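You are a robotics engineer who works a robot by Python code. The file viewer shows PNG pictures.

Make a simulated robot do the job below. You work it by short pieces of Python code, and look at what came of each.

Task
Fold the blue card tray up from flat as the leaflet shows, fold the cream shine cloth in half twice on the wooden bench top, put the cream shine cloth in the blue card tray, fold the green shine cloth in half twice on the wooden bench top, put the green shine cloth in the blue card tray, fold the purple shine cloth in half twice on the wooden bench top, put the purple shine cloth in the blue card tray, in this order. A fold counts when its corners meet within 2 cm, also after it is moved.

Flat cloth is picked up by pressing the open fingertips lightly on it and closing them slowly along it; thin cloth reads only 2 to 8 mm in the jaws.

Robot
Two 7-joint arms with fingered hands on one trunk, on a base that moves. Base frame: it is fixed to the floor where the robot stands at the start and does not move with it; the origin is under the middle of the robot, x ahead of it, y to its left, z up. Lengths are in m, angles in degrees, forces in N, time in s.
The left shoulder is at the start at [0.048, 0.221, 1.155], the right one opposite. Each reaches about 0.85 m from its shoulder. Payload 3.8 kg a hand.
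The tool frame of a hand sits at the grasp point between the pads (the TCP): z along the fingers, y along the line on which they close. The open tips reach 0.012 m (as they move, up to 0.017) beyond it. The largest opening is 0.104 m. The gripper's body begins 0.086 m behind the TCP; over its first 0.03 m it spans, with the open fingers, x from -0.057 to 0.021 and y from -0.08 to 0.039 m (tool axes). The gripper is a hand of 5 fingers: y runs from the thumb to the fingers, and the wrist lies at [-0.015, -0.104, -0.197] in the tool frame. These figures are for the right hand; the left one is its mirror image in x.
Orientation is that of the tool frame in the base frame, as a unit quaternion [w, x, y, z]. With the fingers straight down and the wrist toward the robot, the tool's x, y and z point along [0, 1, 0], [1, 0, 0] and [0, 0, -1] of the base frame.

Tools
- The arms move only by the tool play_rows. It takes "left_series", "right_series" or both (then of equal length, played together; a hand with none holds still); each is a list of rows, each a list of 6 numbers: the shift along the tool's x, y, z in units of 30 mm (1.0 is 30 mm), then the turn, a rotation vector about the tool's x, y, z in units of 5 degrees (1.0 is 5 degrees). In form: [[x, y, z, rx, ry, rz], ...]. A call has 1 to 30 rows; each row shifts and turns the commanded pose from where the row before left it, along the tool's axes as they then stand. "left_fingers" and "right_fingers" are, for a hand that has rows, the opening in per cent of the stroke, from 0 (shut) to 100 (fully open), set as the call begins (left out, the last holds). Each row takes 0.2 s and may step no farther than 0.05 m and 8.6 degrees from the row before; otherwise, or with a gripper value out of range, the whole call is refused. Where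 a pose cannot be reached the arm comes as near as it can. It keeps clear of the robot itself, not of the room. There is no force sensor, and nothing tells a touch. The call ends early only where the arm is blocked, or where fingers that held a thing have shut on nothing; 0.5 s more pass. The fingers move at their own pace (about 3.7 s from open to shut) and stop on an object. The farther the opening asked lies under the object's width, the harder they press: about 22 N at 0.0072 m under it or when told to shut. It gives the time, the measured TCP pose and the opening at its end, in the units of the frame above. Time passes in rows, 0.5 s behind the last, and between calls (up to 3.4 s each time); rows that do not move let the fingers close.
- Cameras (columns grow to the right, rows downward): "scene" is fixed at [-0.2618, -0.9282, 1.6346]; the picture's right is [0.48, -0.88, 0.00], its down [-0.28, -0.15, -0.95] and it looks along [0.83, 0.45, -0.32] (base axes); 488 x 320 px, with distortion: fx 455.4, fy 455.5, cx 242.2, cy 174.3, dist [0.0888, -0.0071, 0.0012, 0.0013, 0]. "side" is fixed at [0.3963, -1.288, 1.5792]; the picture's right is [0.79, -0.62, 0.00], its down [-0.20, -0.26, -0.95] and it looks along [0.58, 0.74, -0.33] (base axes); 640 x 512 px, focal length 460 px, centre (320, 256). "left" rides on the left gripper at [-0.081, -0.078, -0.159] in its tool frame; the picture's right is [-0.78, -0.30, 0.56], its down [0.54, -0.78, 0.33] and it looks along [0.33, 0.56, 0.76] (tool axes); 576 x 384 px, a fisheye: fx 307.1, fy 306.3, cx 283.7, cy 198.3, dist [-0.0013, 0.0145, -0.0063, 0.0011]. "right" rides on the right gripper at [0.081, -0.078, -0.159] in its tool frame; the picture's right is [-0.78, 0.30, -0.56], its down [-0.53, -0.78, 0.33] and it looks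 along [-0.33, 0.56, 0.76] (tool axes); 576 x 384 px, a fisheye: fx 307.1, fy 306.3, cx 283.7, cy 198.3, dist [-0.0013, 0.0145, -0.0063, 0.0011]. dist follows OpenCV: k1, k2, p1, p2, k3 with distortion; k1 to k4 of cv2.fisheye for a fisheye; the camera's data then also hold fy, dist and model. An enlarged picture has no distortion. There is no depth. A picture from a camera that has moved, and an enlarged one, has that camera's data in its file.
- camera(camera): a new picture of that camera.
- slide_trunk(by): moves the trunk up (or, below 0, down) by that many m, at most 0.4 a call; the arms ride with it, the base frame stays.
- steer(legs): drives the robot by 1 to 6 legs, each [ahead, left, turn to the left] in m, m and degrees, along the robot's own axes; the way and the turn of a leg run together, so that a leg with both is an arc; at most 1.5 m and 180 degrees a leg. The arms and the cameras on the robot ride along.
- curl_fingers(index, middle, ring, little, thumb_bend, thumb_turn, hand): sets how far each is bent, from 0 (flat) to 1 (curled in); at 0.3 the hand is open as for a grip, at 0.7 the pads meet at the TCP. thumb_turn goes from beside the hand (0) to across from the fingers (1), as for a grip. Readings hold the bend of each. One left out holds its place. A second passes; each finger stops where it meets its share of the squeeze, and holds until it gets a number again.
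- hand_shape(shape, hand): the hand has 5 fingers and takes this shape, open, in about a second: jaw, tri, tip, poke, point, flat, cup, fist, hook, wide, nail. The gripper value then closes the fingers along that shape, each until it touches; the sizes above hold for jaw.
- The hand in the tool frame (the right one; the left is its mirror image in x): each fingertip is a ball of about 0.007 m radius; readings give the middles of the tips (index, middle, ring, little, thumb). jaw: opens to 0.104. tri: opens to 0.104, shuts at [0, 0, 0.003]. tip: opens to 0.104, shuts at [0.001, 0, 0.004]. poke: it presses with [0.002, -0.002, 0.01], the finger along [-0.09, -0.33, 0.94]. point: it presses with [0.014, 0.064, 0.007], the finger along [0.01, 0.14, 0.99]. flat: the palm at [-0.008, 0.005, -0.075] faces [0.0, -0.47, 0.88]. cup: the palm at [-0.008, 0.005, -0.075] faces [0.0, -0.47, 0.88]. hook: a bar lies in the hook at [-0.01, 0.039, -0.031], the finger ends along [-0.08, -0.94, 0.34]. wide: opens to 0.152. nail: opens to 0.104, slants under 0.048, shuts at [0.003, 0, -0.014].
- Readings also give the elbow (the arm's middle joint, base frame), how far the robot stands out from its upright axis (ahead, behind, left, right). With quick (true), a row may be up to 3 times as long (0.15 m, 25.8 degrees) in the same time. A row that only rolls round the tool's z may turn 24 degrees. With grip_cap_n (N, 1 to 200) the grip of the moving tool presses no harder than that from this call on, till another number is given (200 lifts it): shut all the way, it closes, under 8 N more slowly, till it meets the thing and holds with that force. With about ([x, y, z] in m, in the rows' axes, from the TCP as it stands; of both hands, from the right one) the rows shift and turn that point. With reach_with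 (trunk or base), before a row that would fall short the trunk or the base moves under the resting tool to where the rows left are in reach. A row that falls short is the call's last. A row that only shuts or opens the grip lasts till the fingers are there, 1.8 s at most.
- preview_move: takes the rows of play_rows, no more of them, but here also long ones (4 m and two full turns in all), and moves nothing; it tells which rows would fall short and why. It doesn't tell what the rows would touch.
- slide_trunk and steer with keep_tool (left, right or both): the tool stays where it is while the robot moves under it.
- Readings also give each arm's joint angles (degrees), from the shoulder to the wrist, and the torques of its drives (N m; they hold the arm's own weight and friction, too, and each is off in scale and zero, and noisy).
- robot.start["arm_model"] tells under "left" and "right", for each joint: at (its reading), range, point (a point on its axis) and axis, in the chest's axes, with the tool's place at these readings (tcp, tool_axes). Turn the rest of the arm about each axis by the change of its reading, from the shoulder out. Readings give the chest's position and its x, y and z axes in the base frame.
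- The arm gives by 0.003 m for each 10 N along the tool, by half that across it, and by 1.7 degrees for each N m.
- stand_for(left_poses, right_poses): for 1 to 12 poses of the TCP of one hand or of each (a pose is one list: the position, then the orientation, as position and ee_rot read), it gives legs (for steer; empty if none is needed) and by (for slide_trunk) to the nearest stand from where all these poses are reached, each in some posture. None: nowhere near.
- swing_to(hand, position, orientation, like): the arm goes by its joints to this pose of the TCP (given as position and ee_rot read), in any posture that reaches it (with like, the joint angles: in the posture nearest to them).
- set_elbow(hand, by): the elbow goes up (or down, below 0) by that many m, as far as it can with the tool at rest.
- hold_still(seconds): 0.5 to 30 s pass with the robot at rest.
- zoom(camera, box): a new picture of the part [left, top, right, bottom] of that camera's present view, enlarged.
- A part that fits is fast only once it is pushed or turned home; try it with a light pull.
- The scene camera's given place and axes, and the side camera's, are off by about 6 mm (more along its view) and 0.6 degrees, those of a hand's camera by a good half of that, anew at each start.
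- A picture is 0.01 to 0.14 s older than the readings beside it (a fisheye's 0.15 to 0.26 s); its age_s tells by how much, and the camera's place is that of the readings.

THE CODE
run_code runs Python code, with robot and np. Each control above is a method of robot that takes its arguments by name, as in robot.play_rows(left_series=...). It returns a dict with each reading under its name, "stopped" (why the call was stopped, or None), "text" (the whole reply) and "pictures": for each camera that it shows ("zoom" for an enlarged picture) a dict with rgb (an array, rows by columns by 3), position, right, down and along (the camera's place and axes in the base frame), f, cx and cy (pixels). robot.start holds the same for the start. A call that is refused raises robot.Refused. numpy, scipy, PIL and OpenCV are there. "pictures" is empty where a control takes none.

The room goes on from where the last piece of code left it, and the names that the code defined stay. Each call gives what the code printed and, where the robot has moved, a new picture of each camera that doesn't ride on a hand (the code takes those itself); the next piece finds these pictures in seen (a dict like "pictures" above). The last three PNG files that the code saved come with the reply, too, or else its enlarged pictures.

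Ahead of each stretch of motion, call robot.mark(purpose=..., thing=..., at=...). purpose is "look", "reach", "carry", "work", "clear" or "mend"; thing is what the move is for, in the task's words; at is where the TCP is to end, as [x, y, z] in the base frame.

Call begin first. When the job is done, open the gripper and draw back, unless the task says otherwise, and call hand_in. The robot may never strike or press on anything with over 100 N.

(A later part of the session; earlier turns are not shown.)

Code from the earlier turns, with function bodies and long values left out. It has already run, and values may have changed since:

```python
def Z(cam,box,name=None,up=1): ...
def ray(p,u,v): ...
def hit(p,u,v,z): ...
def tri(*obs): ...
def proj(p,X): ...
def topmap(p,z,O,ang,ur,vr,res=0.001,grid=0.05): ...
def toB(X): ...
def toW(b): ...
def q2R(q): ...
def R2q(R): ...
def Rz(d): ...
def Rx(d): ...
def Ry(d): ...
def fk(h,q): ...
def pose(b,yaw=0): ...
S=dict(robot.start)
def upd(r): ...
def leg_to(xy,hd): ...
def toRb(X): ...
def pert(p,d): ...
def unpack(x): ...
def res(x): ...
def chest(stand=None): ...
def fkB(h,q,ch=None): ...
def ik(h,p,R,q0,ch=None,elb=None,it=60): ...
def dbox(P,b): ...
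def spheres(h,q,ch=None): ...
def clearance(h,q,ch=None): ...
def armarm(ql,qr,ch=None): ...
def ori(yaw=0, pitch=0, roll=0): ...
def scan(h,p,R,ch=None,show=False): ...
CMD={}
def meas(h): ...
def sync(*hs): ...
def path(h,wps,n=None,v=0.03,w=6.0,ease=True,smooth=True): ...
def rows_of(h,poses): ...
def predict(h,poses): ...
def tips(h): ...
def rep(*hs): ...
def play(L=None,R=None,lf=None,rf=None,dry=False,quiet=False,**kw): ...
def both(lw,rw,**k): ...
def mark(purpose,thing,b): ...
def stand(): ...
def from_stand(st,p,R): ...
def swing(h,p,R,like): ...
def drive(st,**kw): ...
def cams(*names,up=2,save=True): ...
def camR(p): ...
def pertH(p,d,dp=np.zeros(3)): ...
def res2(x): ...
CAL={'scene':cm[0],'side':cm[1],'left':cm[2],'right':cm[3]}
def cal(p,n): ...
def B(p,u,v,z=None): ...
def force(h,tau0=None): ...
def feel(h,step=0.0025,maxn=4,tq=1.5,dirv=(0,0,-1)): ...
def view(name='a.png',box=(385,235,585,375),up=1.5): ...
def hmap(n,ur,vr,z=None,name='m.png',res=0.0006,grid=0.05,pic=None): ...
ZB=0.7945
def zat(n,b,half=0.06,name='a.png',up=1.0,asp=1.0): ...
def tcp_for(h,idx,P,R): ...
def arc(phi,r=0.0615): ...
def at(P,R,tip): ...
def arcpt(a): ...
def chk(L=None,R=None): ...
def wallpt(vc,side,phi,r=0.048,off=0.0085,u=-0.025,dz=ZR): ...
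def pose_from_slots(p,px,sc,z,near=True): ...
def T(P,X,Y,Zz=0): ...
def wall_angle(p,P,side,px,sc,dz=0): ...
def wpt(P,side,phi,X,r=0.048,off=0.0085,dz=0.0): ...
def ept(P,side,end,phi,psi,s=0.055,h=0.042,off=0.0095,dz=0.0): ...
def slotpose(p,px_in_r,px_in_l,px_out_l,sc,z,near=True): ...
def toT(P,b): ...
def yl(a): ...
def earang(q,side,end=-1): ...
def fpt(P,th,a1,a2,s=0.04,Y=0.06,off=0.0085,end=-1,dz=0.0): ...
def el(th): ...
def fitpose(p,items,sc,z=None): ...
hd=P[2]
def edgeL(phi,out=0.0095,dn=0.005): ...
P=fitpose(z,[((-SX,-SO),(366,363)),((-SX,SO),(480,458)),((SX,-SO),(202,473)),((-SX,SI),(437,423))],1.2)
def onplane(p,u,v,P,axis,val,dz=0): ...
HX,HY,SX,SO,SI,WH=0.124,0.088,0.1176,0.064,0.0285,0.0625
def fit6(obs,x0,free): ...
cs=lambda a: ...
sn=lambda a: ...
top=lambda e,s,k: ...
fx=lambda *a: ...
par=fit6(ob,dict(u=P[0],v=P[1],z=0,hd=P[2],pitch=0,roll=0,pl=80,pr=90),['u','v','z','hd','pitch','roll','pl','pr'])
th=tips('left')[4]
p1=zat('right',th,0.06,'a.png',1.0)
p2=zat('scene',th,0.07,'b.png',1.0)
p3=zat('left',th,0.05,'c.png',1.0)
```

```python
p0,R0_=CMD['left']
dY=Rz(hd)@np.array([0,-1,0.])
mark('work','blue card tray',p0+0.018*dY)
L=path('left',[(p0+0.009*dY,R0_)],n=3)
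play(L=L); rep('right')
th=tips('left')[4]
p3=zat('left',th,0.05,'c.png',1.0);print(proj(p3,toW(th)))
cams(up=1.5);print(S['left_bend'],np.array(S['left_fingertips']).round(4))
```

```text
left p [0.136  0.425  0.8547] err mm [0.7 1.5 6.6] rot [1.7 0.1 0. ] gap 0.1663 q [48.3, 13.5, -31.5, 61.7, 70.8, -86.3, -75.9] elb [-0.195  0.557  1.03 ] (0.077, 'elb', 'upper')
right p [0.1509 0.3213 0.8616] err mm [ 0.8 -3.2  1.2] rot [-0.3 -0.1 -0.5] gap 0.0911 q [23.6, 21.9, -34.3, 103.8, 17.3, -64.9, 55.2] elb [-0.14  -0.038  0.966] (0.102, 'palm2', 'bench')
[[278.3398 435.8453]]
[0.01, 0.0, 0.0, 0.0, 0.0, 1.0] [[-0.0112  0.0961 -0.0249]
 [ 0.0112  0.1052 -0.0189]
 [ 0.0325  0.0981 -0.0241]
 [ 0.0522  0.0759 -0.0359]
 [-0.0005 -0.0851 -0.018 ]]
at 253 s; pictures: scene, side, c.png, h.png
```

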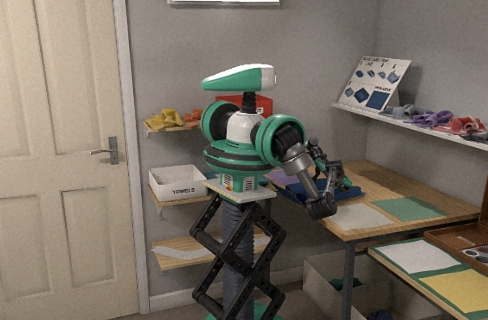

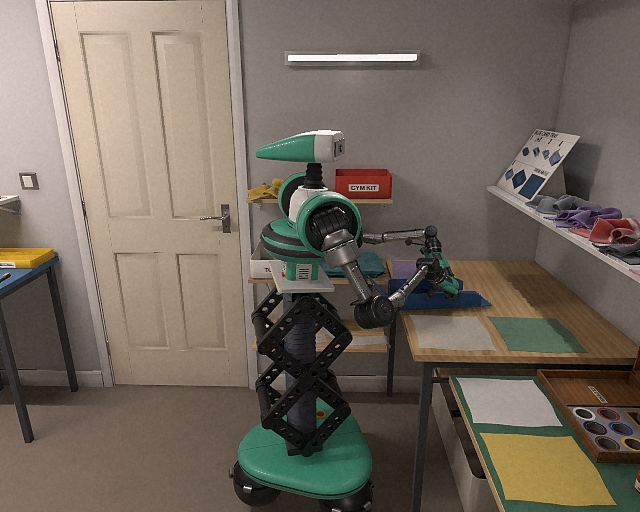

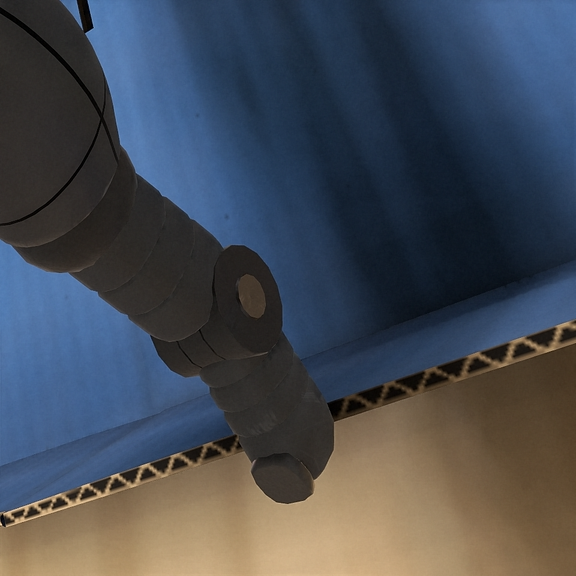

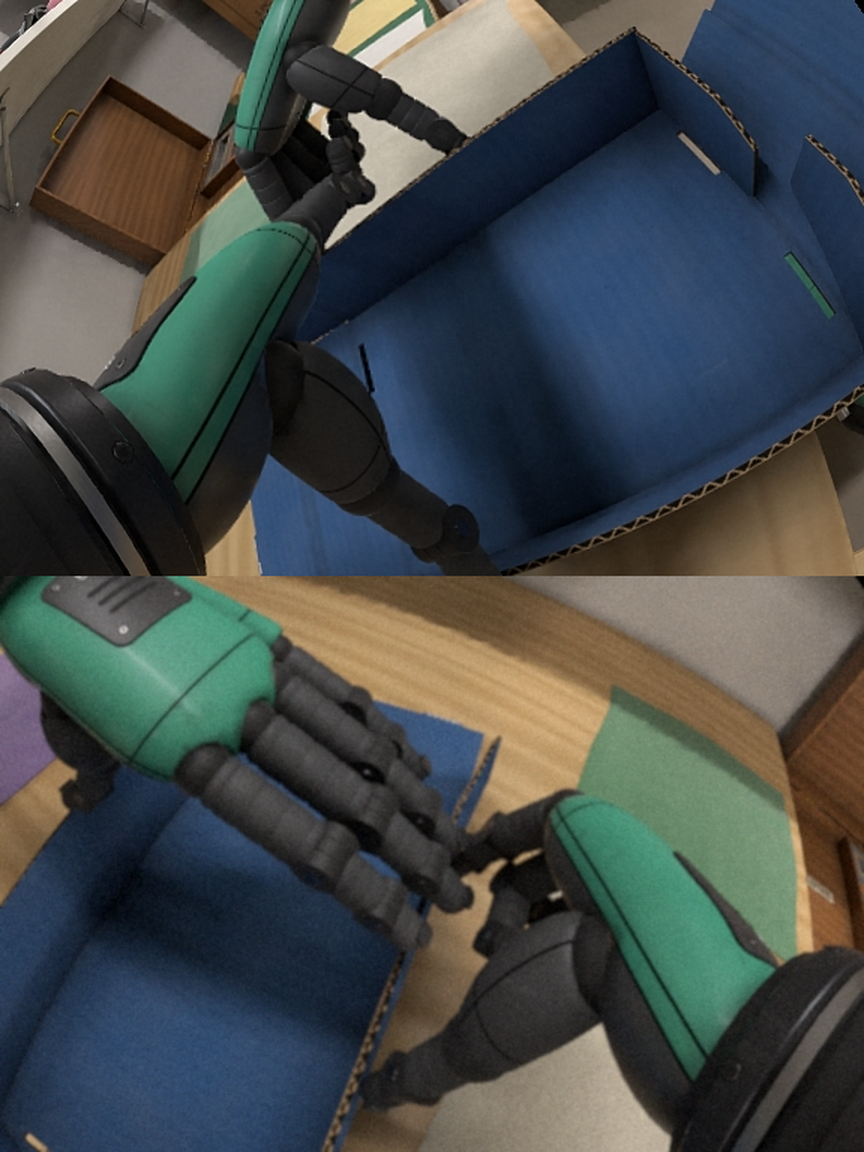

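```python
p0,R0_=CMD['left']
L=path('left',[(p0+0.008*dY+[0,0,0.0015],R0_)],n=3)
play(L=L); rep('right')
th=tips('left')[4]
p3=zat('left',th,0.05,'c.png',1.0);print(proj(p3,toW(th)))
pc=cams(up=2);print(S['left_bend'],np.array(S['left_fingertips']).round(4))
view('a.png',(375,255,515,345),1.5)
print([toT(P,t).round(4) for t in tips('left')]);print([toT(P,t).round(4) for t in tips('right')])
```

```text
left p [0.1373 0.4167 0.8556] err mm [0.8 1.1 6. ] rot [ 1.7 -0.   0.1] gap 0.1663 q [48.3, 12.8, -31.8, 62.1, 70.4, -86.0, -75.0] elb [-0.194  0.554  1.03 ] (0.08, 'elb', 'upper')
right p [0.1514 0.3211 0.8616] err mm [ 1.2 -3.4  1.2] rot [-0.3 -0.1 -0.6] gap 0.0911 q [23.6, 21.9, -34.3, 103.8, 17.3, -64.9, 55.2] elb [-0.14  -0.038  0.966] (0.102, 'palm2', 'bench')
[[276.8474 434.9202]]
[0.01, 0.0, 0.0, 0.0, 0.0, 1.0] [[-0.0112  0.0961 -0.0249]
 [ 0.0112  0.1052 -0.0189]
 [ 0.0336  0.0974 -0.024 ]
 [ 0.0522  0.0759 -0.0359]
 [-0.0005 -0.0851 -0.018 ]]
[array([ 0.0414, -0.0826,  0.0916]), array([ 0.0641, -0.0916,  0.0864]), array([ 0.0862, -0.0829,  0.0911]), array([ 0.1042, -0.0601,  0.1014]), array([0.0476, 0.0977, 0.0711])]
[array([ 0.103 , -0.0827,  0.0622]), array([ 0.0499, -0.113 ,  0.104 ]), array([ 0.0464, -0.1314,  0.1053]), array([ 0.0453, -0.1434,  0.1063]), array([-0.0067, -0.0846,  0.0634])]
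at 257 s; pictures: scene, side, c.png, h.png, a.png
```

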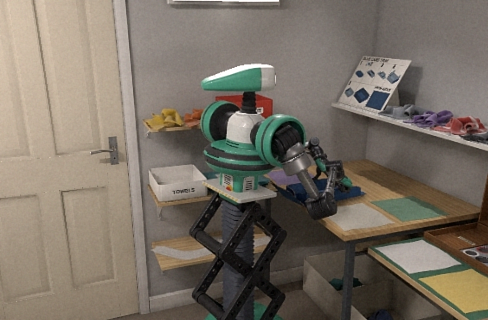

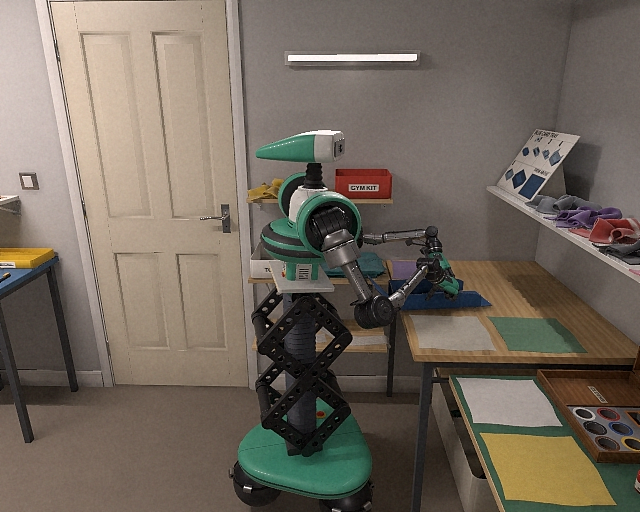

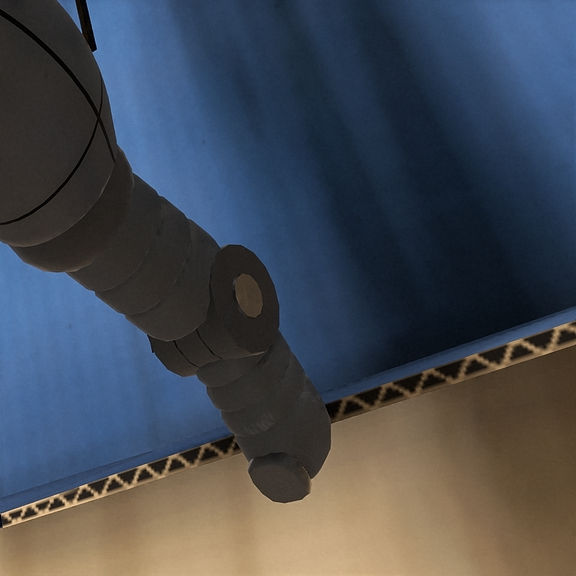

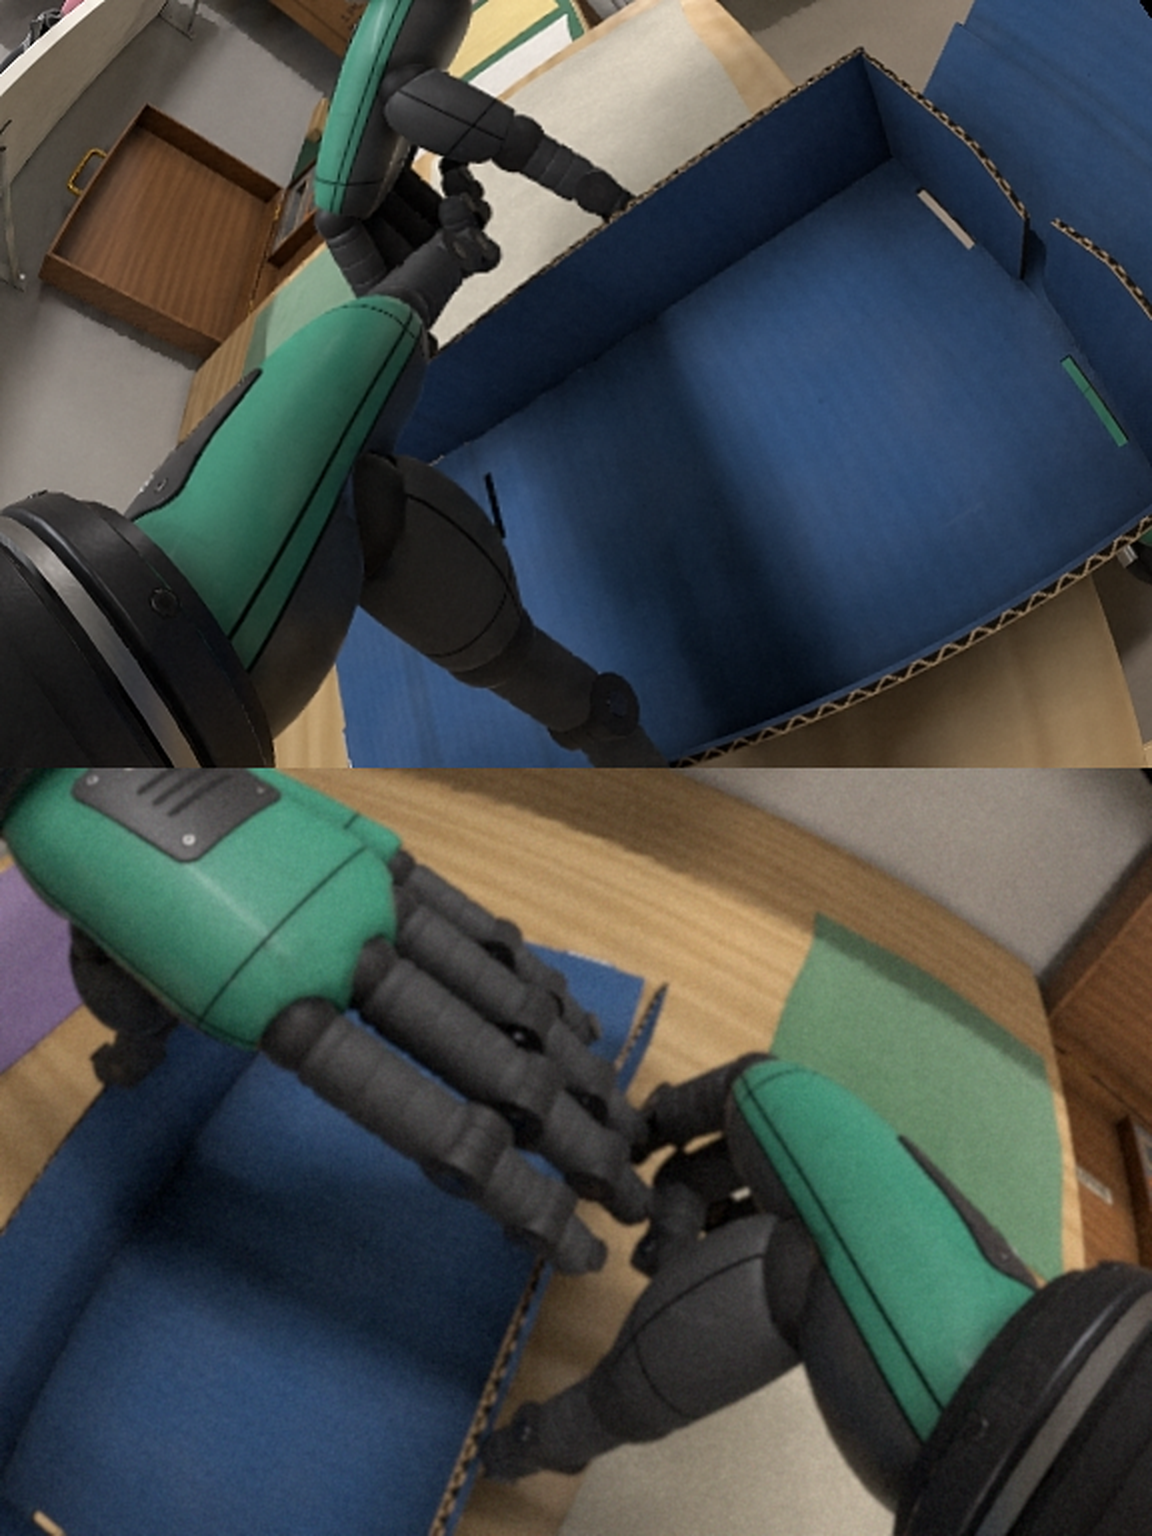

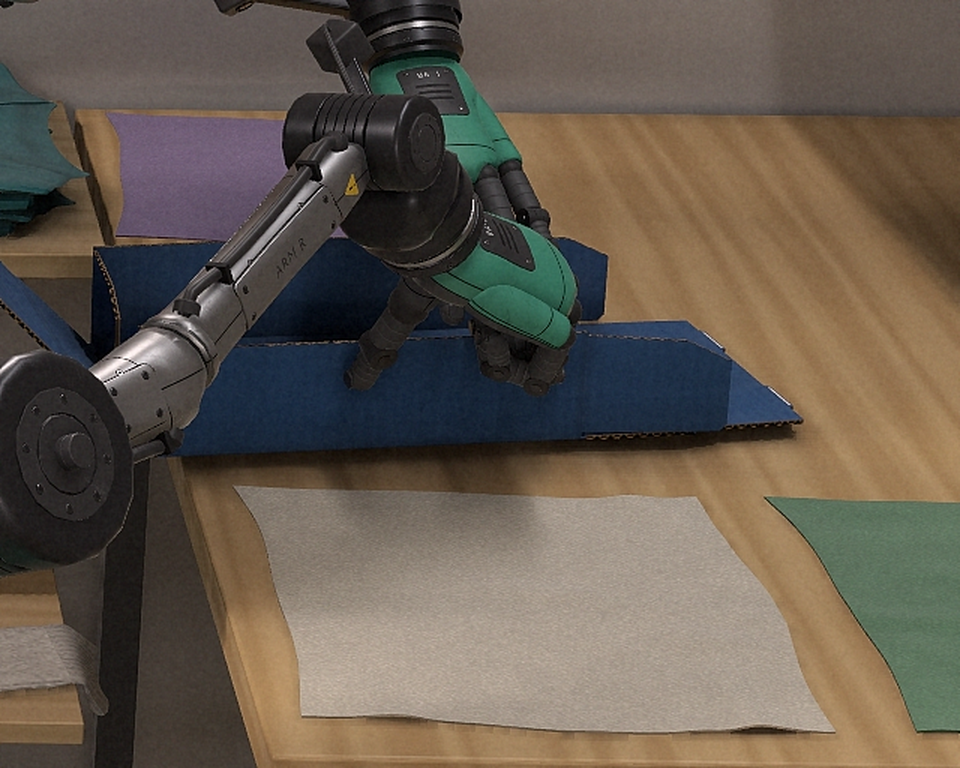

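```python
thB=tips('left')[4].copy(); tipTL=np.array(S['left_fingertips'][4])
Rf=ori(hd-90,-1.5); pf,_=at(thB,Rf,tipTL); pf=pf+np.array([-0.0008,-0.0011,-0.009])
Rm=ori(hd-90,1.5); pm,_=at(thB,ori(hd-90,0.2),tipTL); pm=pm+np.array([-0.0008,-0.0011,-0.0068])
print(CMD['left'][0],pm,pf)
pr,Rr=CMD['right']
L=path('left',[(pm,Rm)],n=5); R=path('right',[(pr+np.array([0,0,-0.016])+0.003*Rz(hd)[:,0],Rr)],n=5)
mark('work','blue card tray',pf)
play(L=L,R=R)
pc=cams(up=2);print(S['left_bend'],np.array(S['left_fingertips']).round(4))
view('a.png',(375,255,515,345),1.5)
print([toT(P,t).round(4) for t in tips('left')]);print([toT(P,t).round(4) for t in tips('right')])
```

```text
[0.1365 0.4156 0.8496] [0.136  0.4166 0.8426] [0.136  0.4171 0.8379]
left p [0.137  0.4166 0.8494] err mm [1.  0.  6.8] rot [ 1.5 -0.1  0. ] gap 0.1663 q [49.0, 12.5, -34.2, 62.5, 67.2, -85.8, -73.1] elb [-0.191  0.551  1.031] (0.08, 'elb', 'upper')
right p [0.1546 0.321  0.8471] err mm [ 1.5 -4.   2.7] rot [-0.  -0.4 -0.6] gap 0.0907 q [22.9, 21.6, -34.5, 101.7, 16.5, -62.0, 54.9] elb [-0.144 -0.037  0.964] (0.088, 'palm2', 'bench')
[0.01, 0.0, 0.0, 0.0, 0.0, 1.0] [[-0.0112  0.0961 -0.0249]
 [ 0.0112  0.1052 -0.0189]
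 [ 0.0323  0.098  -0.0233]
 [ 0.0522  0.0759 -0.0359]
 [-0.0005 -0.0851 -0.018 ]]
[array([ 0.0411, -0.0848,  0.0783]), array([ 0.0637, -0.0934,  0.0724]), array([ 0.0846, -0.0857,  0.0769]), array([ 0.1039, -0.0631,  0.0896]), array([0.0476, 0.0966, 0.0714])]
[array([ 0.1042, -0.083 ,  0.0469]), array([ 0.0528, -0.1136,  0.0894]), array([ 0.0493, -0.1321,  0.0906]), array([ 0.0482, -0.144 ,  0.0915]), array([-0.0045, -0.086 ,  0.0505])]
at 260 s; pictures: scene, side, h.png, a.png
```

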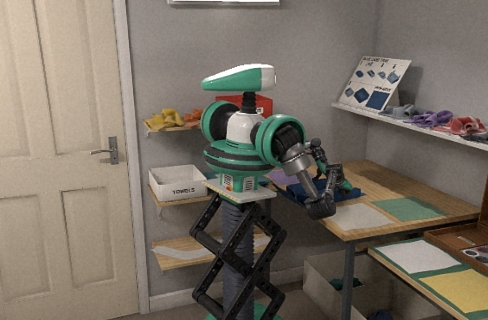

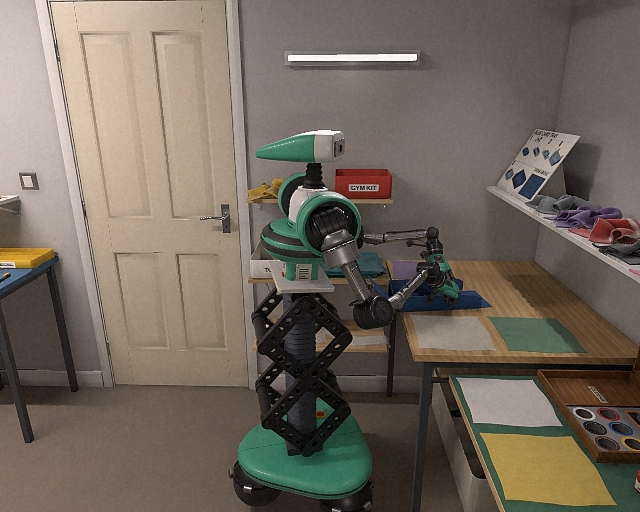

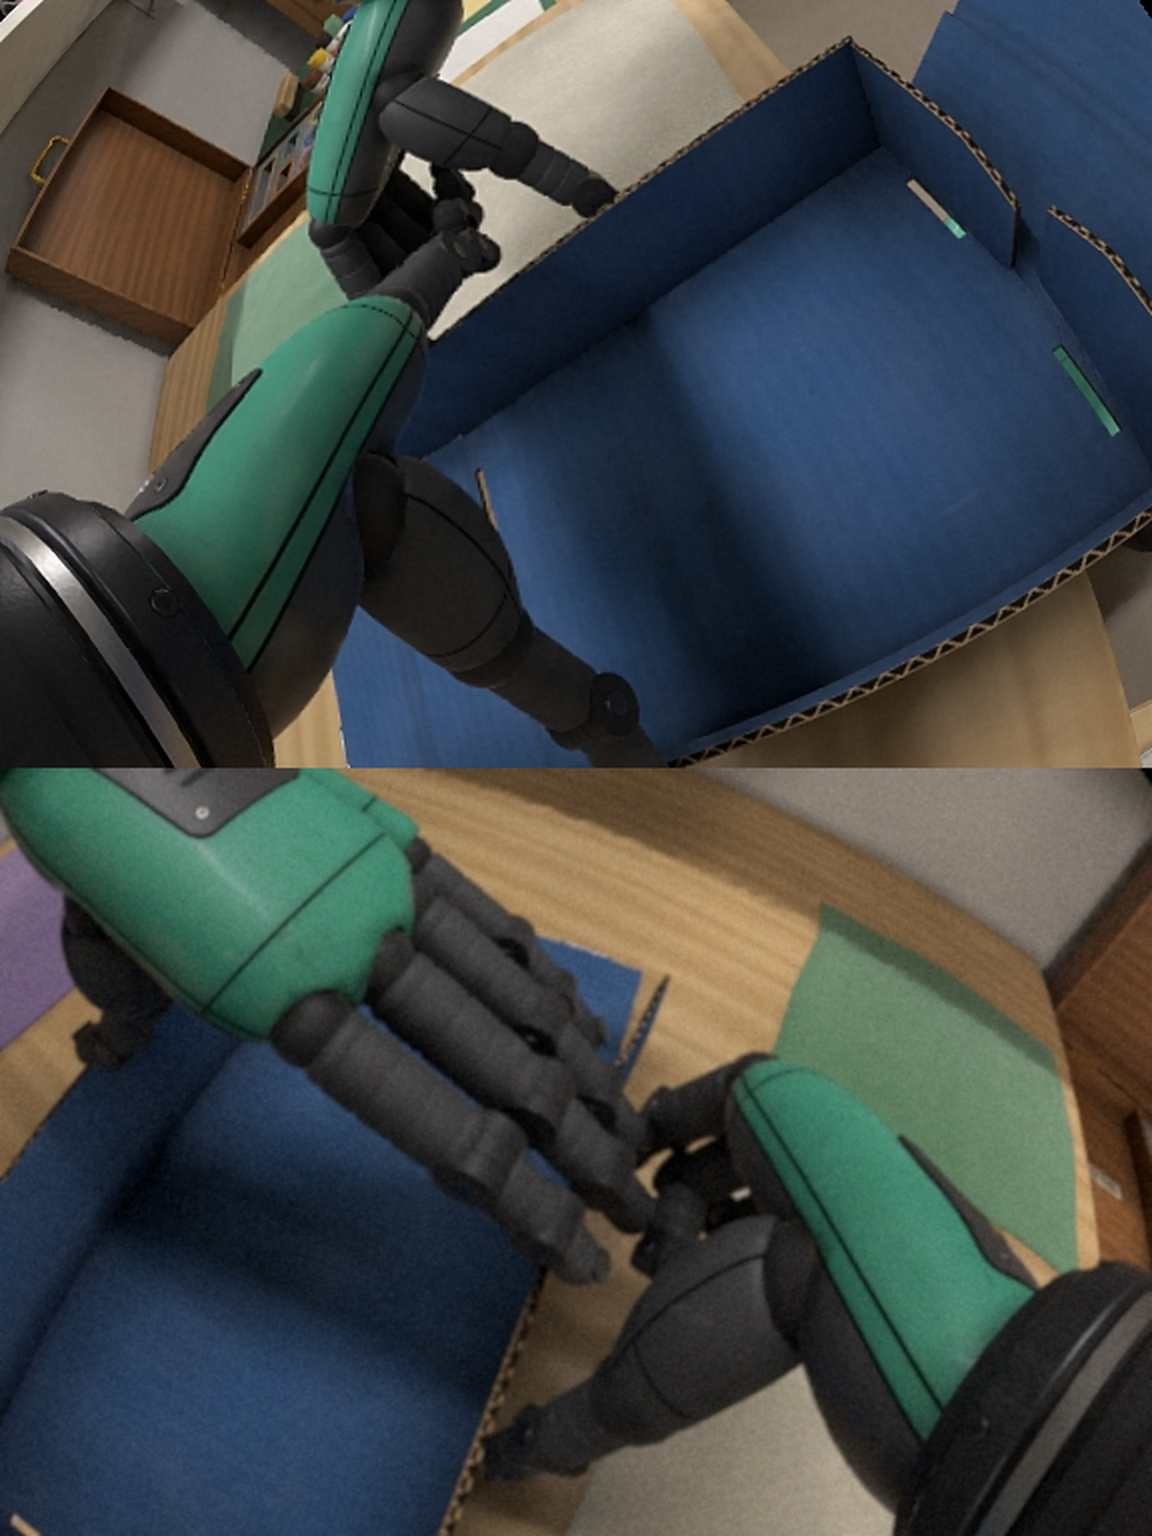

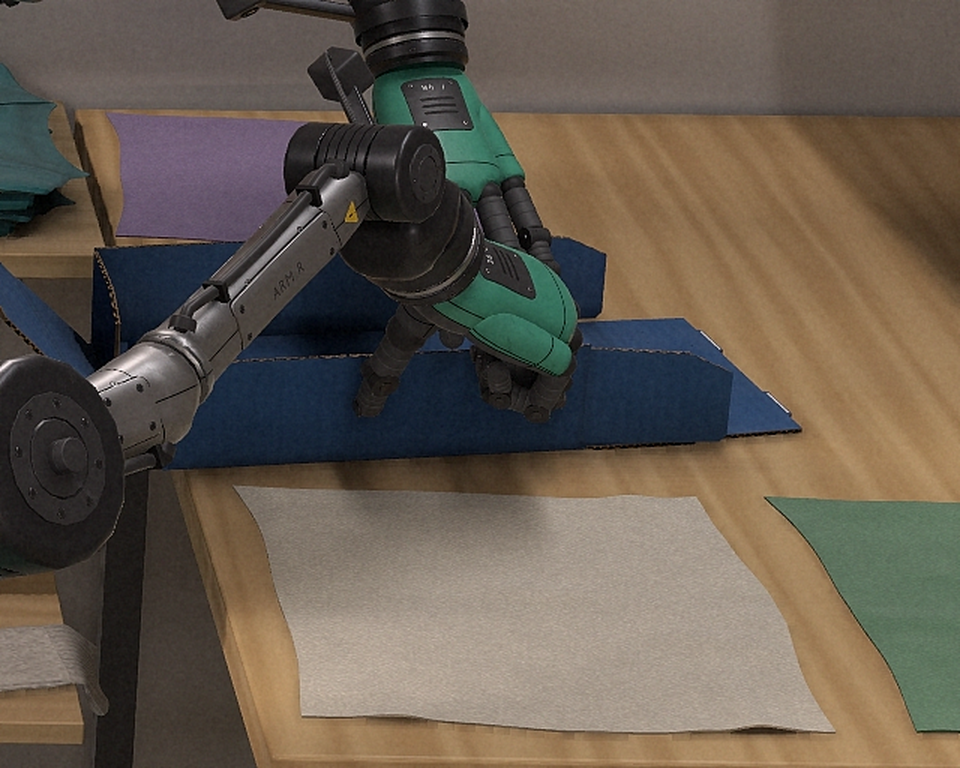

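```python
pr,Rr=CMD['right']
pf2=pf+0.003*dY
L=path('left',[(pf2,Rf)],n=4); R=path('right',[(pr+np.array([0,0,-0.006]),Rr)],n=4)
play(L=L,R=R)
print([toT(P,t).round(4) for t in tips('left')])
pr,Rr=CMD['right']
mark('clear','blue card tray',pr+0.025*dY)
play(R=path('right',[(pr+0.025*dY,Rr)],n=4)); rep('left')
pc=cams(up=2);print(S['left_bend'],np.array(S['left_fingertips']).round(4))
view('a.png',(375,255,515,345),1.5)
print([toT(P,t).round(4) for t in tips('left')]);print([toT(P,t).round(4) for t in tips('right')])
```

```text
left p [0.1375 0.4153 0.846 ] err mm [1.1 1.1 8.1] rot [ 1.1 -0.4  0.2] gap 0.166 q [49.3, 12.2, -35.6, 62.9, 65.1, -85.5, -71.5] elb [-0.19   0.55   1.032] (0.081, 'elb', 'upper')
right p [0.1533 0.3209 0.8395] err mm [ 0.2 -4.   1.1] rot [ 0.   0.1 -0.3] gap 0.0858 q [22.6, 21.6, -34.6, 100.7, 17.2, -61.0, 54.3] elb [-0.145 -0.038  0.963] (0.079, 'palm2', 'bench')
[array([ 0.0417, -0.0872,  0.0705]), array([ 0.0632, -0.0973,  0.0645]), array([ 0.0848, -0.0869,  0.0697]), array([ 0.1044, -0.0658,  0.083 ]), array([0.0475, 0.0943, 0.0718])]
right p [0.1567 0.2998 0.8383] err mm [-0.1 -0.4 -0.1] rot [ 0.  -0.  -0.1] gap 0.0983 q [21.1, 24.6, -32.9, 102.1, 19.9, -59.8, 52.7] elb [-0.149 -0.055  0.966] (0.078, 'palm2', 'bench')
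left p [0.1376 0.414  0.8452] err mm [ 1.2 -0.1  7.3] rot [ 1.7 -0.3  0.1] gap 0.1673 q [49.4, 12.0, -36.0, 62.8, 64.7, -85.5, -71.2] elb [-0.189  0.548  1.032] (0.081, 'elb', 'upper')
[0.0, 0.0, 0.0, 0.0, 0.0, 1.0] [[-0.0125  0.0972 -0.025 ]
 [ 0.0109  0.1069 -0.0203]
 [ 0.033   0.098  -0.0235]
 [ 0.0522  0.0759 -0.0359]
 [-0.0005 -0.0851 -0.018 ]]
[array([ 0.0402, -0.0898,  0.0687]), array([ 0.0638, -0.0986,  0.0637]), array([ 0.0857, -0.0894,  0.0676]), array([ 0.1042, -0.0675,  0.0814]), array([0.0475, 0.0928, 0.0718])]
[array([ 0.113 , -0.1044,  0.0404]), array([ 0.0517, -0.1349,  0.0826]), array([ 0.0494, -0.1535,  0.0817]), array([ 0.0484, -0.1654,  0.0827]), array([-0.0052, -0.1073,  0.0416])]
at 266 s; pictures: scene, side, h.png, a.png
```

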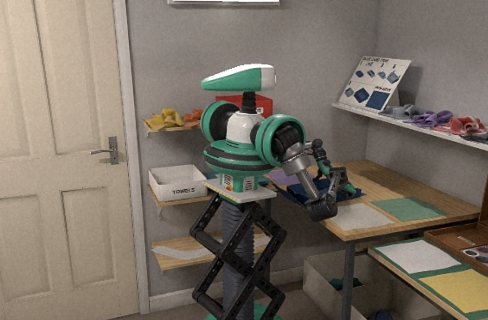

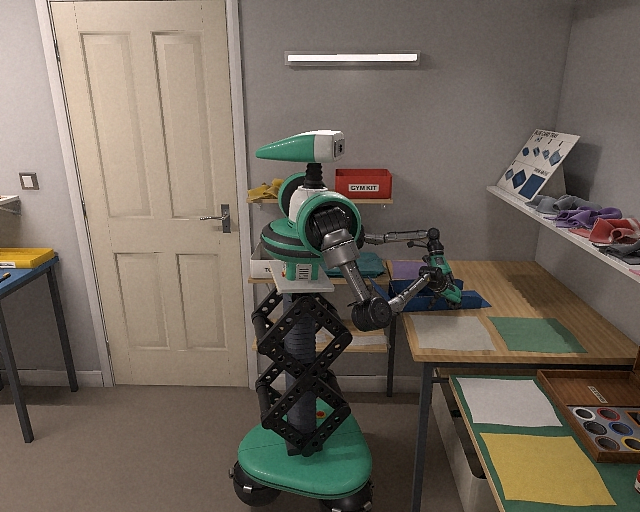

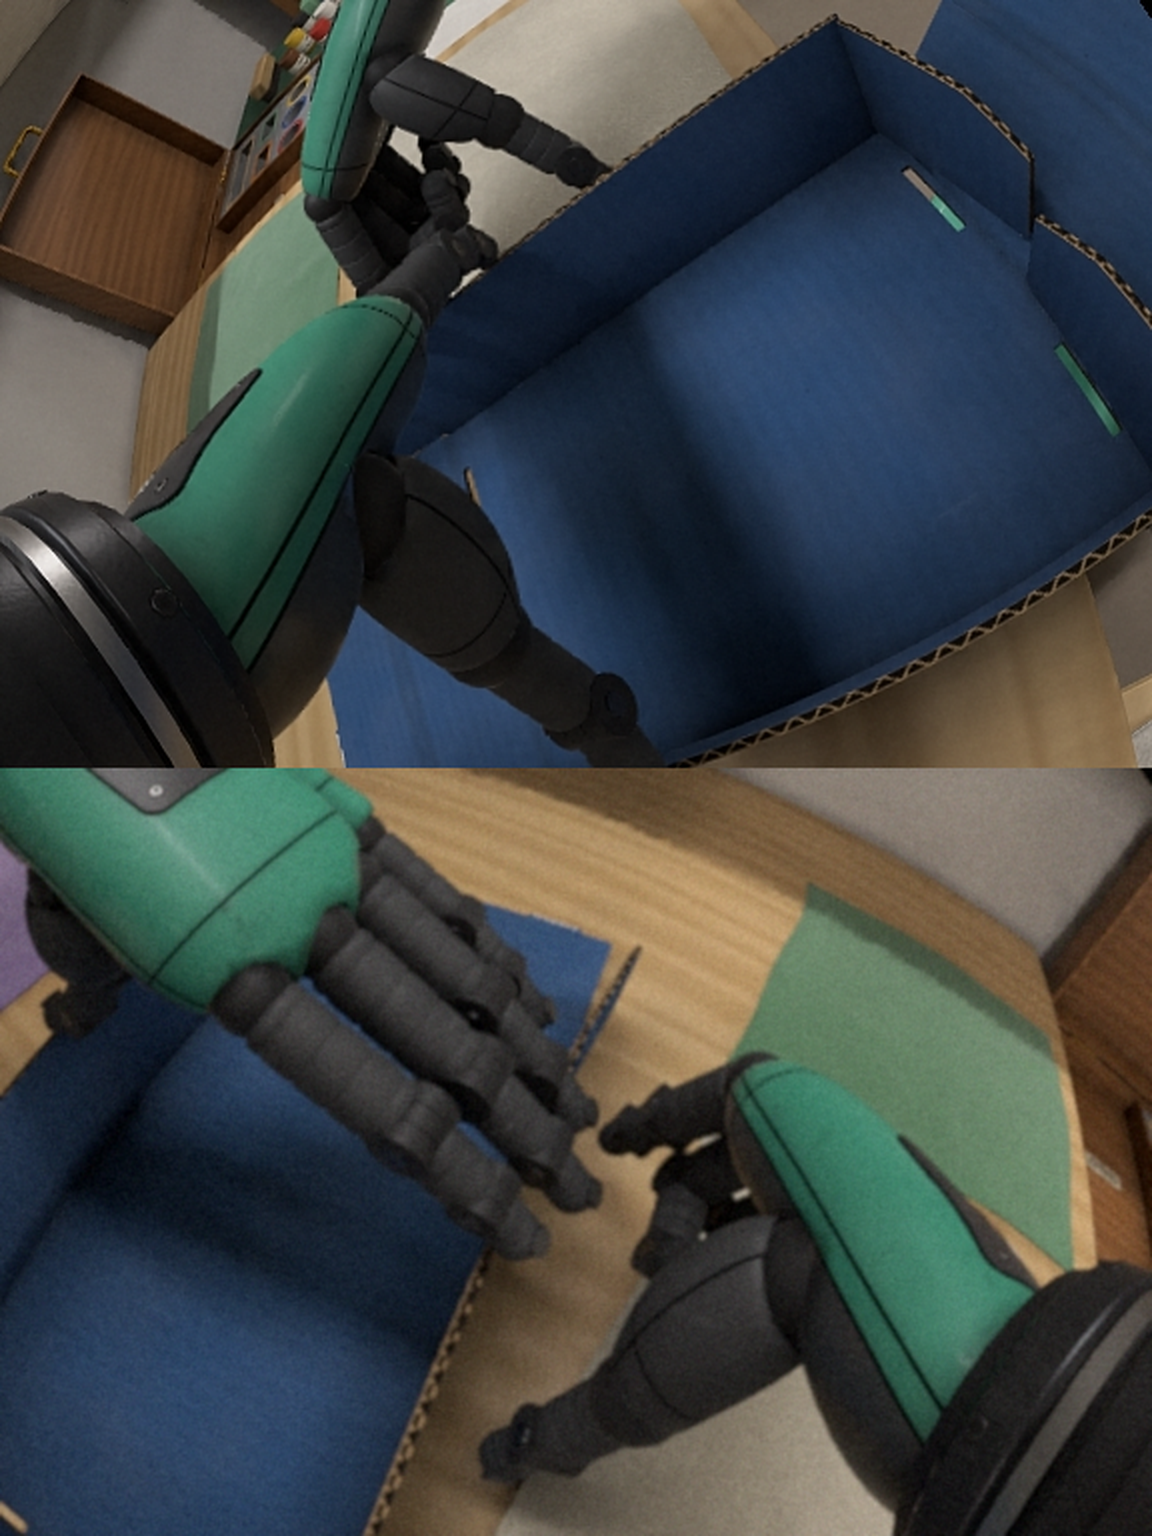

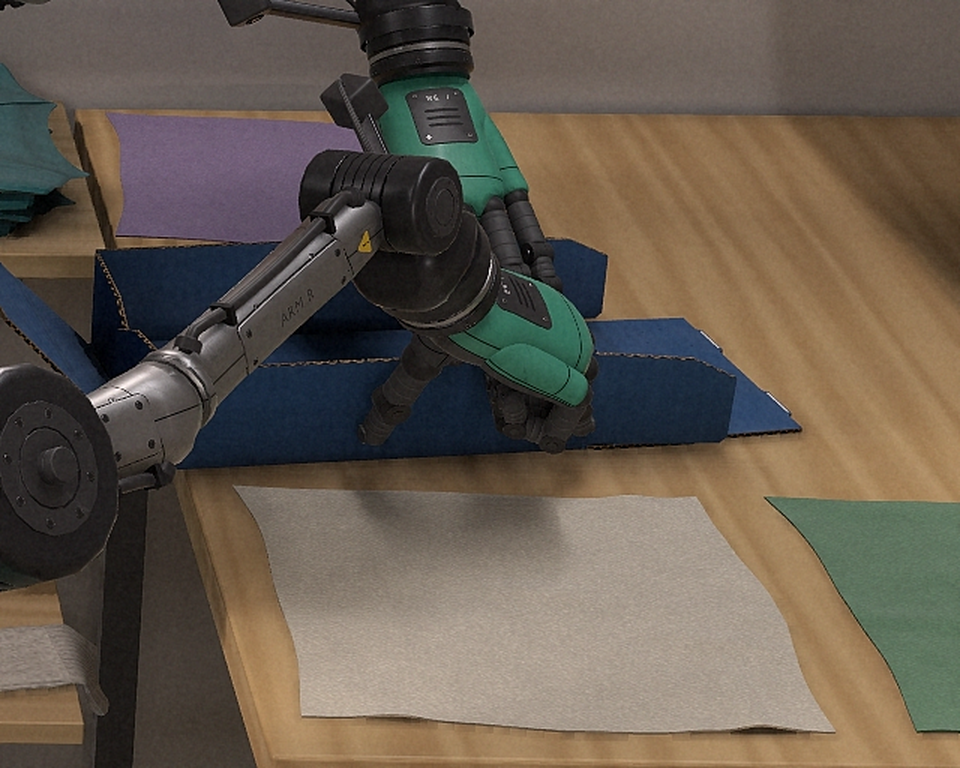

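```python
pA=cal(Z('left',[390,0,576,186],'a.png',1.6),'left')
pB=cal(Z('left',[440,110,576,300],'b.png',1.6),'left')
pC=cal(Z('scene',[265,165,365,225],'c.png',2),'scene')
print(pA['rgb'].shape,pB['rgb'].shape,pC['rgb'].shape, par)
print(CAL)
```

```text
(576, 576, 3) (576, 576, 3) (321, 488, 3) {'u': np.float64(0.09089730798690591), 'v': np.float64(0.4032425123448562), 'z': np.float64(0.003961071242515548), 'hd': np.float64(7.120619198275582), 'pitch': np.float64(-0.5034439469144089), 'roll': np.float64(-3.366345142992824), 'pl': np.float64(72.8059087687416), 'pr': np.float64(85.65810589285802)}
{'scene': array([ 0.0008,  0.0097, -0.0009,  0.0038,  0.0004,  0.0043]), 'side': array([ 0.0041, -0.0004,  0.0028,  0.0037,  0.0028, -0.0069]), 'left': array([-0.0003, -0.0007, -0.0024,  0.0022,  0.0028, -0.0073]), 'right': array([-0.0005,  0.001 ,  0.0032, -0.0062, -0.0063, -0.0046])}
at 266 s; pictures: a.png, b.png, c.png
```

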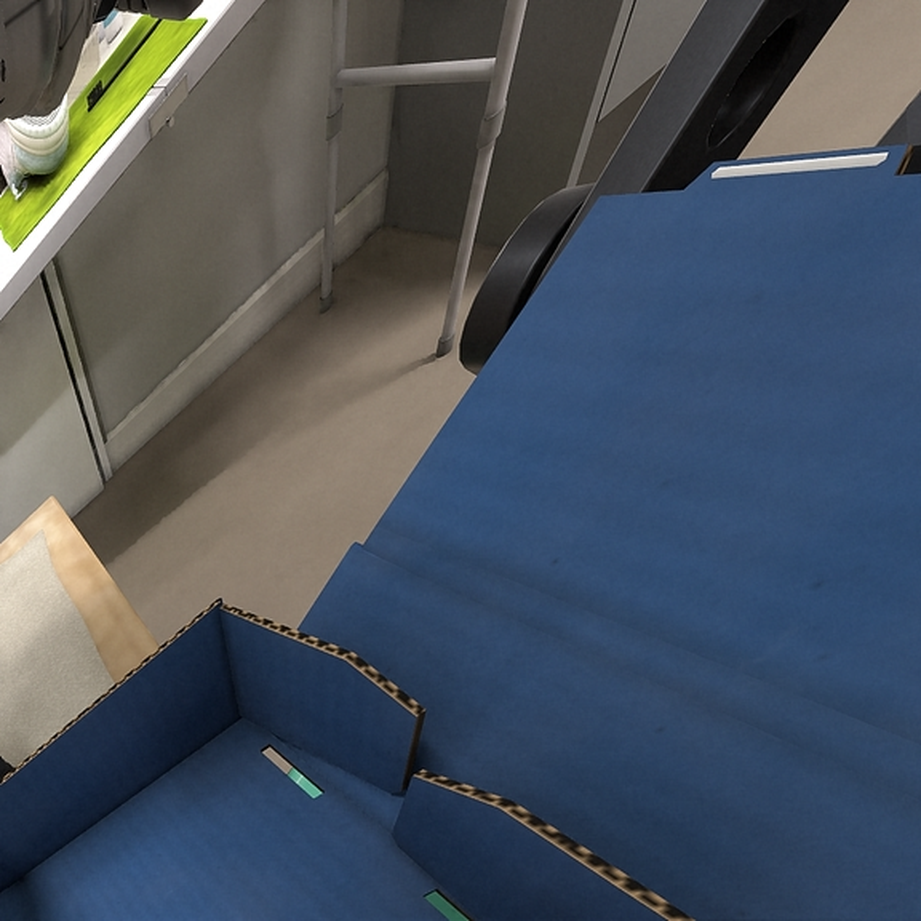

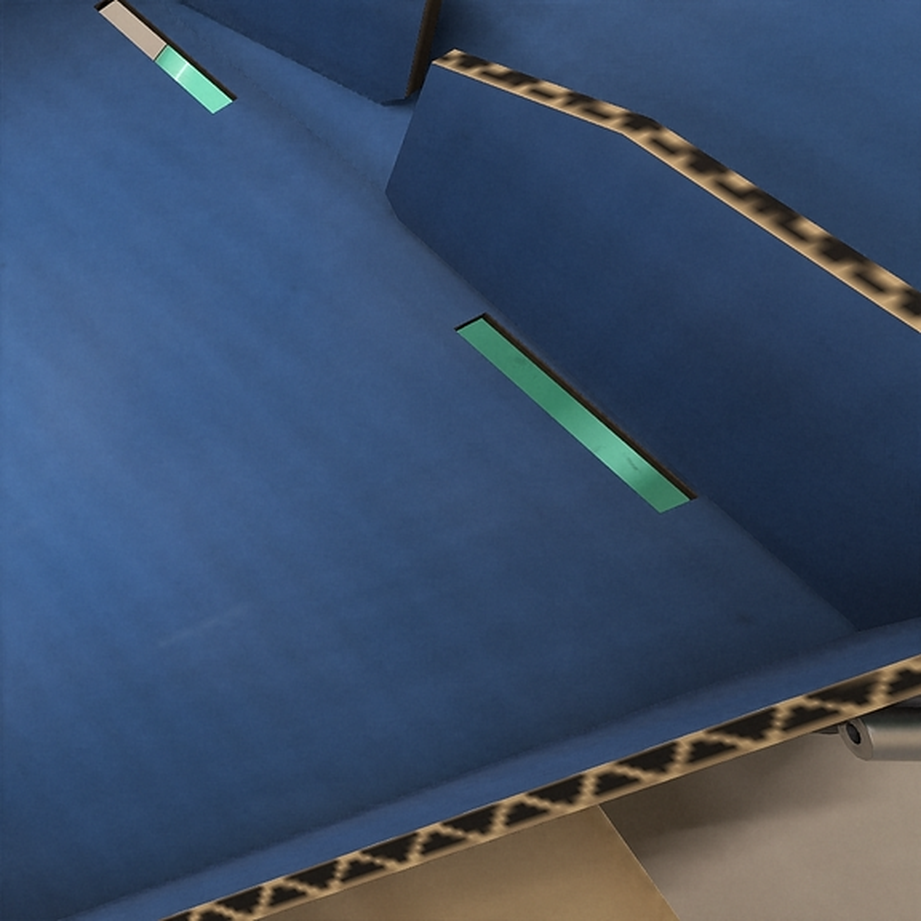

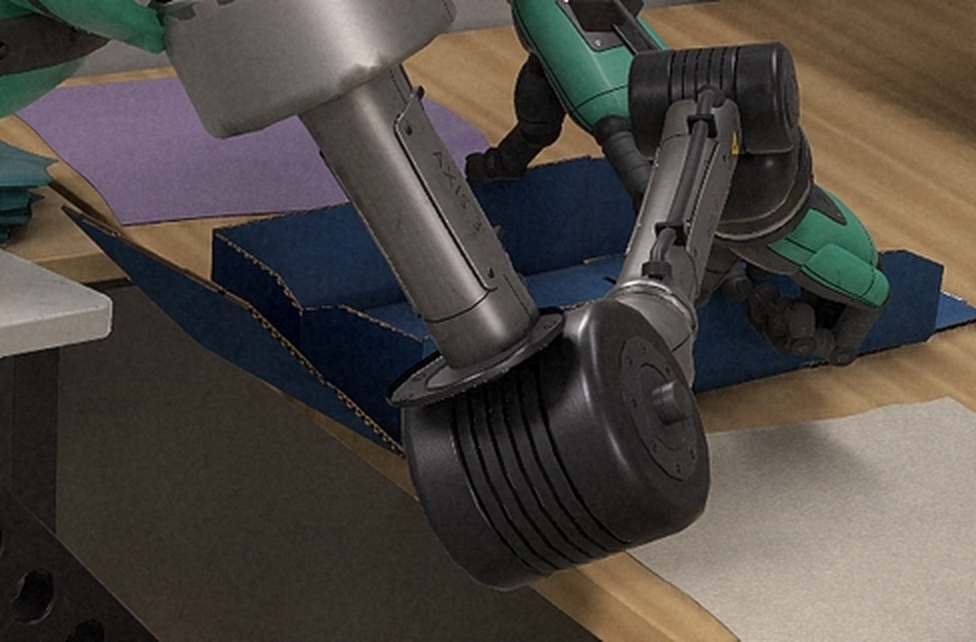

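```python
def Bq(p,x,y,sc,z): return B(p,x/sc,y/sc,z)
sl=[(-SX,-SO,pA,266.5,748),(-SX,-SI,pA,320,794.5),(-SX,SI,pA,429.5,893),(-SX,-SI,pB,225.5,106),(-SX,SI,pB,469.5,320.5),(-SX,SO,pB,679,505)]
obs=[(p,0,(lambda par,X=X,Y=Y:(X,Y,0.0015)),np.array([x,y])/1.6) for X,Y,p,x,y in sl]
obs.append((pA,0,lambda par:(-HX,-HY+0.0015,0.0015),np.array([240,716])/1.6))
pl=cal(pc['left'],'left')
obs.append((pl,0,lambda par:(SX,-SO,0.0015),np.array([468,469])/2))
x0=dict(u=P[0],v=P[1],z=0,hd=P[2],pitch=0,roll=0)
par=fit6(obs,x0,['u','v','hd'])
par2=fit6(obs,x0,['u','v','hd','z'])
P=np.array([par['u'],par['v'],par['hd']])
def rayT(p,x,y,sc,axis,val):
    a=toT(P,toB(p['position']));b=toT(P,B(p,x/sc,y/sc,ZB));d=b-a;t=(val-a[axis])/d[axis];return (a+t*d).round(4)
print('Rwall top corner on X=-HX',rayT(pA,220,600,1.6,0,-HX),'on z',rayT(pA,220,600,1.6,2,0.0625))
print('R ear tip top', rayT(pA,424,711,1.6,1,-0.012), rayT(pA,404,793,1.6,1,-0.012))
print('L ear tip top', rayT(pB,442,55,1.6,1,0.009),rayT(pB,395,210,1.6,1,0.009),rayT(pB,640,122,1.6,0,-0.122))
print('flap outer corner',rayT(pA,356,543,1.6,1,-0.0895),'inner corner',rayT(pA,598,196,1.6,1,-0.085))
print('L wall edge',rayT(pB,900,690,1.6,2,0.0625),rayT(pB,250,915,1.6,2,0.0625))
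print('R wall edge',[rayT(pl,x,y,2,2,0.0625) for x,y in((836,16),(720,95),(610,172),(500,258))])
print([toT(P,t).round(4) for t in tips('left')]);print([toT(P,t).round(4) for t in tips('right')])
print(S['chest position'],toB(S['chest position']),S['trunk travel left (down, up)'])
```

```text
{'u': 0.0894, 'v': 0.4053, 'z': 0.0, 'hd': 8.7493, 'pitch': 0.0, 'roll': 0.0} res mm [-1.4  1.1 -1.1  0.9  0.3 -0.3 -0.8  0.4  0.1 -0.  -0.8 -1.7  4.6 -0.3 -0.1  1.1]
{'u': 0.0898, 'v': 0.4056, 'z': 0.0012, 'hd': 8.6806, 'pitch': 0.0, 'roll': 0.0} res mm [-1.6  0.7 -1.2  0.7  0.4 -0.1 -0.9  0.2  0.2  0.1 -0.4 -1.3  4.4 -0.8 -1.2  1.1]
Rwall top corner on X=-HX [-0.124  -0.0979  0.0603] on z [-0.1227 -0.0955  0.0625]
R ear tip top [-0.1359 -0.012   0.0478] [-0.1404 -0.012  -0.0043]
L ear tip top [-0.1158  0.009   0.0585] [-0.119   0.009   0.0108] [-0.122   0.0289  0.058 ]
flap outer corner [-0.1718 -0.0895  0.0462] inner corner [-0.2207 -0.085   0.0949]
L wall edge [-0.0936  0.088   0.0625] [-0.0356  0.0877  0.0625]
R wall edge [array([-0.1225, -0.0952,  0.0625]), array([-0.0681, -0.0947,  0.0625]), array([-0.0193, -0.0959,  0.0625]), array([ 0.0335, -0.096 ,  0.0625])]
[array([ 0.036 , -0.0971,  0.0687]), array([ 0.0594, -0.1066,  0.0637]), array([ 0.0815, -0.098 ,  0.0676]), array([ 0.1006, -0.0766,  0.0814]), array([0.0485, 0.0853, 0.0718])]
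[array([ 0.1084, -0.1137,  0.0404]), array([ 0.0463, -0.1425,  0.0826]), array([ 0.0434, -0.161 ,  0.0817]), array([ 0.042 , -0.1729,  0.0827]), array([-0.0099, -0.1133,  0.0416])]
[1.314, -0.0479, 1.2213] [-0.374   0.224   1.2213] [-0.293, 0.164]
at 266 s; pictures: none, as the robot has not moved
```

```python
hd=P[2]
def TR(X,Y,Zz): return T(P,X,Y,Zz+0.0095)
def pv(h,wps):
    t=robot.preview_move(**{h+'_series':rows_of(h,wps)})['text'];return t[:420].replace('\n',' | ')
up=(CMD['right'][0]+[-0.03,-0.02,0.10],CMD['right'][1])
for nm,tp,pt,o in [('thumb',(0,-0.031,0),(-0.2315,-0.03,0.078),(0,0,0)),('thumb',(0,-0.031,0),(-0.2315,-0.03,0.078),(0,-15,15)),('thumb',(0,-0.06,0),(-0.2315,-0.05,0.078),(0,0,20)),
    ('pinch',(0,0,0),(-0.12,0.0,0.03),(0,0,0)),('pinch',(0,0,0),(-0.12,0.0,0.03),(0,0,20)),('roll',(-0.011,0.031,0.004),(-0.075,0.0,0.0725),(0,15,10)),('up',(-0.011,0.031,0.004),(-0.14,0.0,0.11),(0,10,10))]:
    k=at(TR(*pt),ori(hd+o[0],o[1],o[2]),tp)
    ps=path('right',[up,k]);qs,em,w,e_=predict('right',ps)
    print(nm,o,'err',round(em,4),qs[-1].round(0),e_.round(3),w,armarm(S['left_joint angles'],qs[-1]));print('   ',pv('right',[up,k]))
```

```text
thumb (0, 0, 0) err 0.0 [  20.   11.  -71.  127.  -18. -112.   69.] [-0.182  0.017  0.941] (0.09, 'palm2', 'bench') (0.024, 'elb', 'cam')
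    every row is in reach | right fingertips at the last pose, as now bent (base frame): [[1.647, -0.164, 0.882], [1.589, -0.139, 0.932], [1.578, -0.151, 0.939], [1.572, -0.16, 0.946], [1.547, -0.101, 0.883]]
thumb (0, -15, 15) err 0.0 [  14.   17.  -56.  131.    2. -101.   73.] [-0.199 -0.019  0.939] (0.09, 'palm2', 'bench') (0.074, 'elb', 'cam')
    every row is in reach | right fingertips at the last pose, as now bent (base frame): [[1.644, -0.162, 0.859], [1.592, -0.155, 0.919], [1.581, -0.168, 0.923], [1.574, -0.179, 0.927], [1.548, -0.101, 0.891]]
thumb (0, 0, 20) err 0.0 [  6.  24. -54. 137. -12. -86.  72.] [-0.228 -0.066  0.943] (0.09, 'palm2', 'bench') (0.105, 'elb', 'cam')
    every row is in reach | right fingertips at the last pose, as now bent (base frame): [[1.661, -0.196, 0.882], [1.595, -0.185, 0.926], [1.583, -0.198, 0.927], [1.575, -0.208, 0.93], [1.561, -0.133, 0.883]]
pinch (0, 0, 0) err 0.0 [ 24.   7. -64. 109. -14. -98.  68.] [-0.166  0.04   0.948] (0.09, 'palm2', 'bench') (0.004, 'elb', 'cam')
    every row is in reach | right fingertips at the last pose, as now bent (base frame): [[1.731, -0.181, 0.834], [1.673, -0.156, 0.884], [1.662, -0.168, 0.891], [1.656, -0.177, 0.898], [1.631, -0.118, 0.835]]
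pinch (0, 0, 20) err 0.0 [ 12.  15. -54. 118. -11. -77.  71.] [-0.211 -0.016  0.935] (0.081, 'palm2', 'bench') (0.058, 'elb', 'cam')
    every row is in reach | right fingertips at the last pose, as now bent (base frame): [[1.731, -0.181, 0.834], [1.665, -0.17, 0.878], [1.653, -0.183, 0.879], [1.646, -0.193, 0.882], [1.632, -0.118, 0.835]]
roll (0, 15, 10) err 0.0 [ 18.  11. -64. 117. -29. -86.  71.] [-0.19   0.014  0.939] (0.09, 'palm2', 'bench') (0.009, 'elb', 'cam')
    every row is in reach | right fingertips at the last pose, as now bent (base frame): [[1.747, -0.179, 0.889], [1.676, -0.156, 0.919], [1.664, -0.168, 0.922], [1.655, -0.177, 0.927], [1.65, -0.118, 0.86]]
up (0, 10, 10) err 0.0 [  20.    9.  -70.  126.  -27. -102.   71.] [-0.188  0.026  0.939] (0.091, 'palm2', 'bench') (0.026, 'elb', 'cam')
    every row is in reach | right fingertips at the last pose, as now bent (base frame): [[1.692, -0.145, 0.924], [1.624, -0.123, 0.961], [1.612, -0.135, 0.964], [1.604, -0.145, 0.969], [1.594, -0.082, 0.905]]
at 266 s; pictures: scene, side
```

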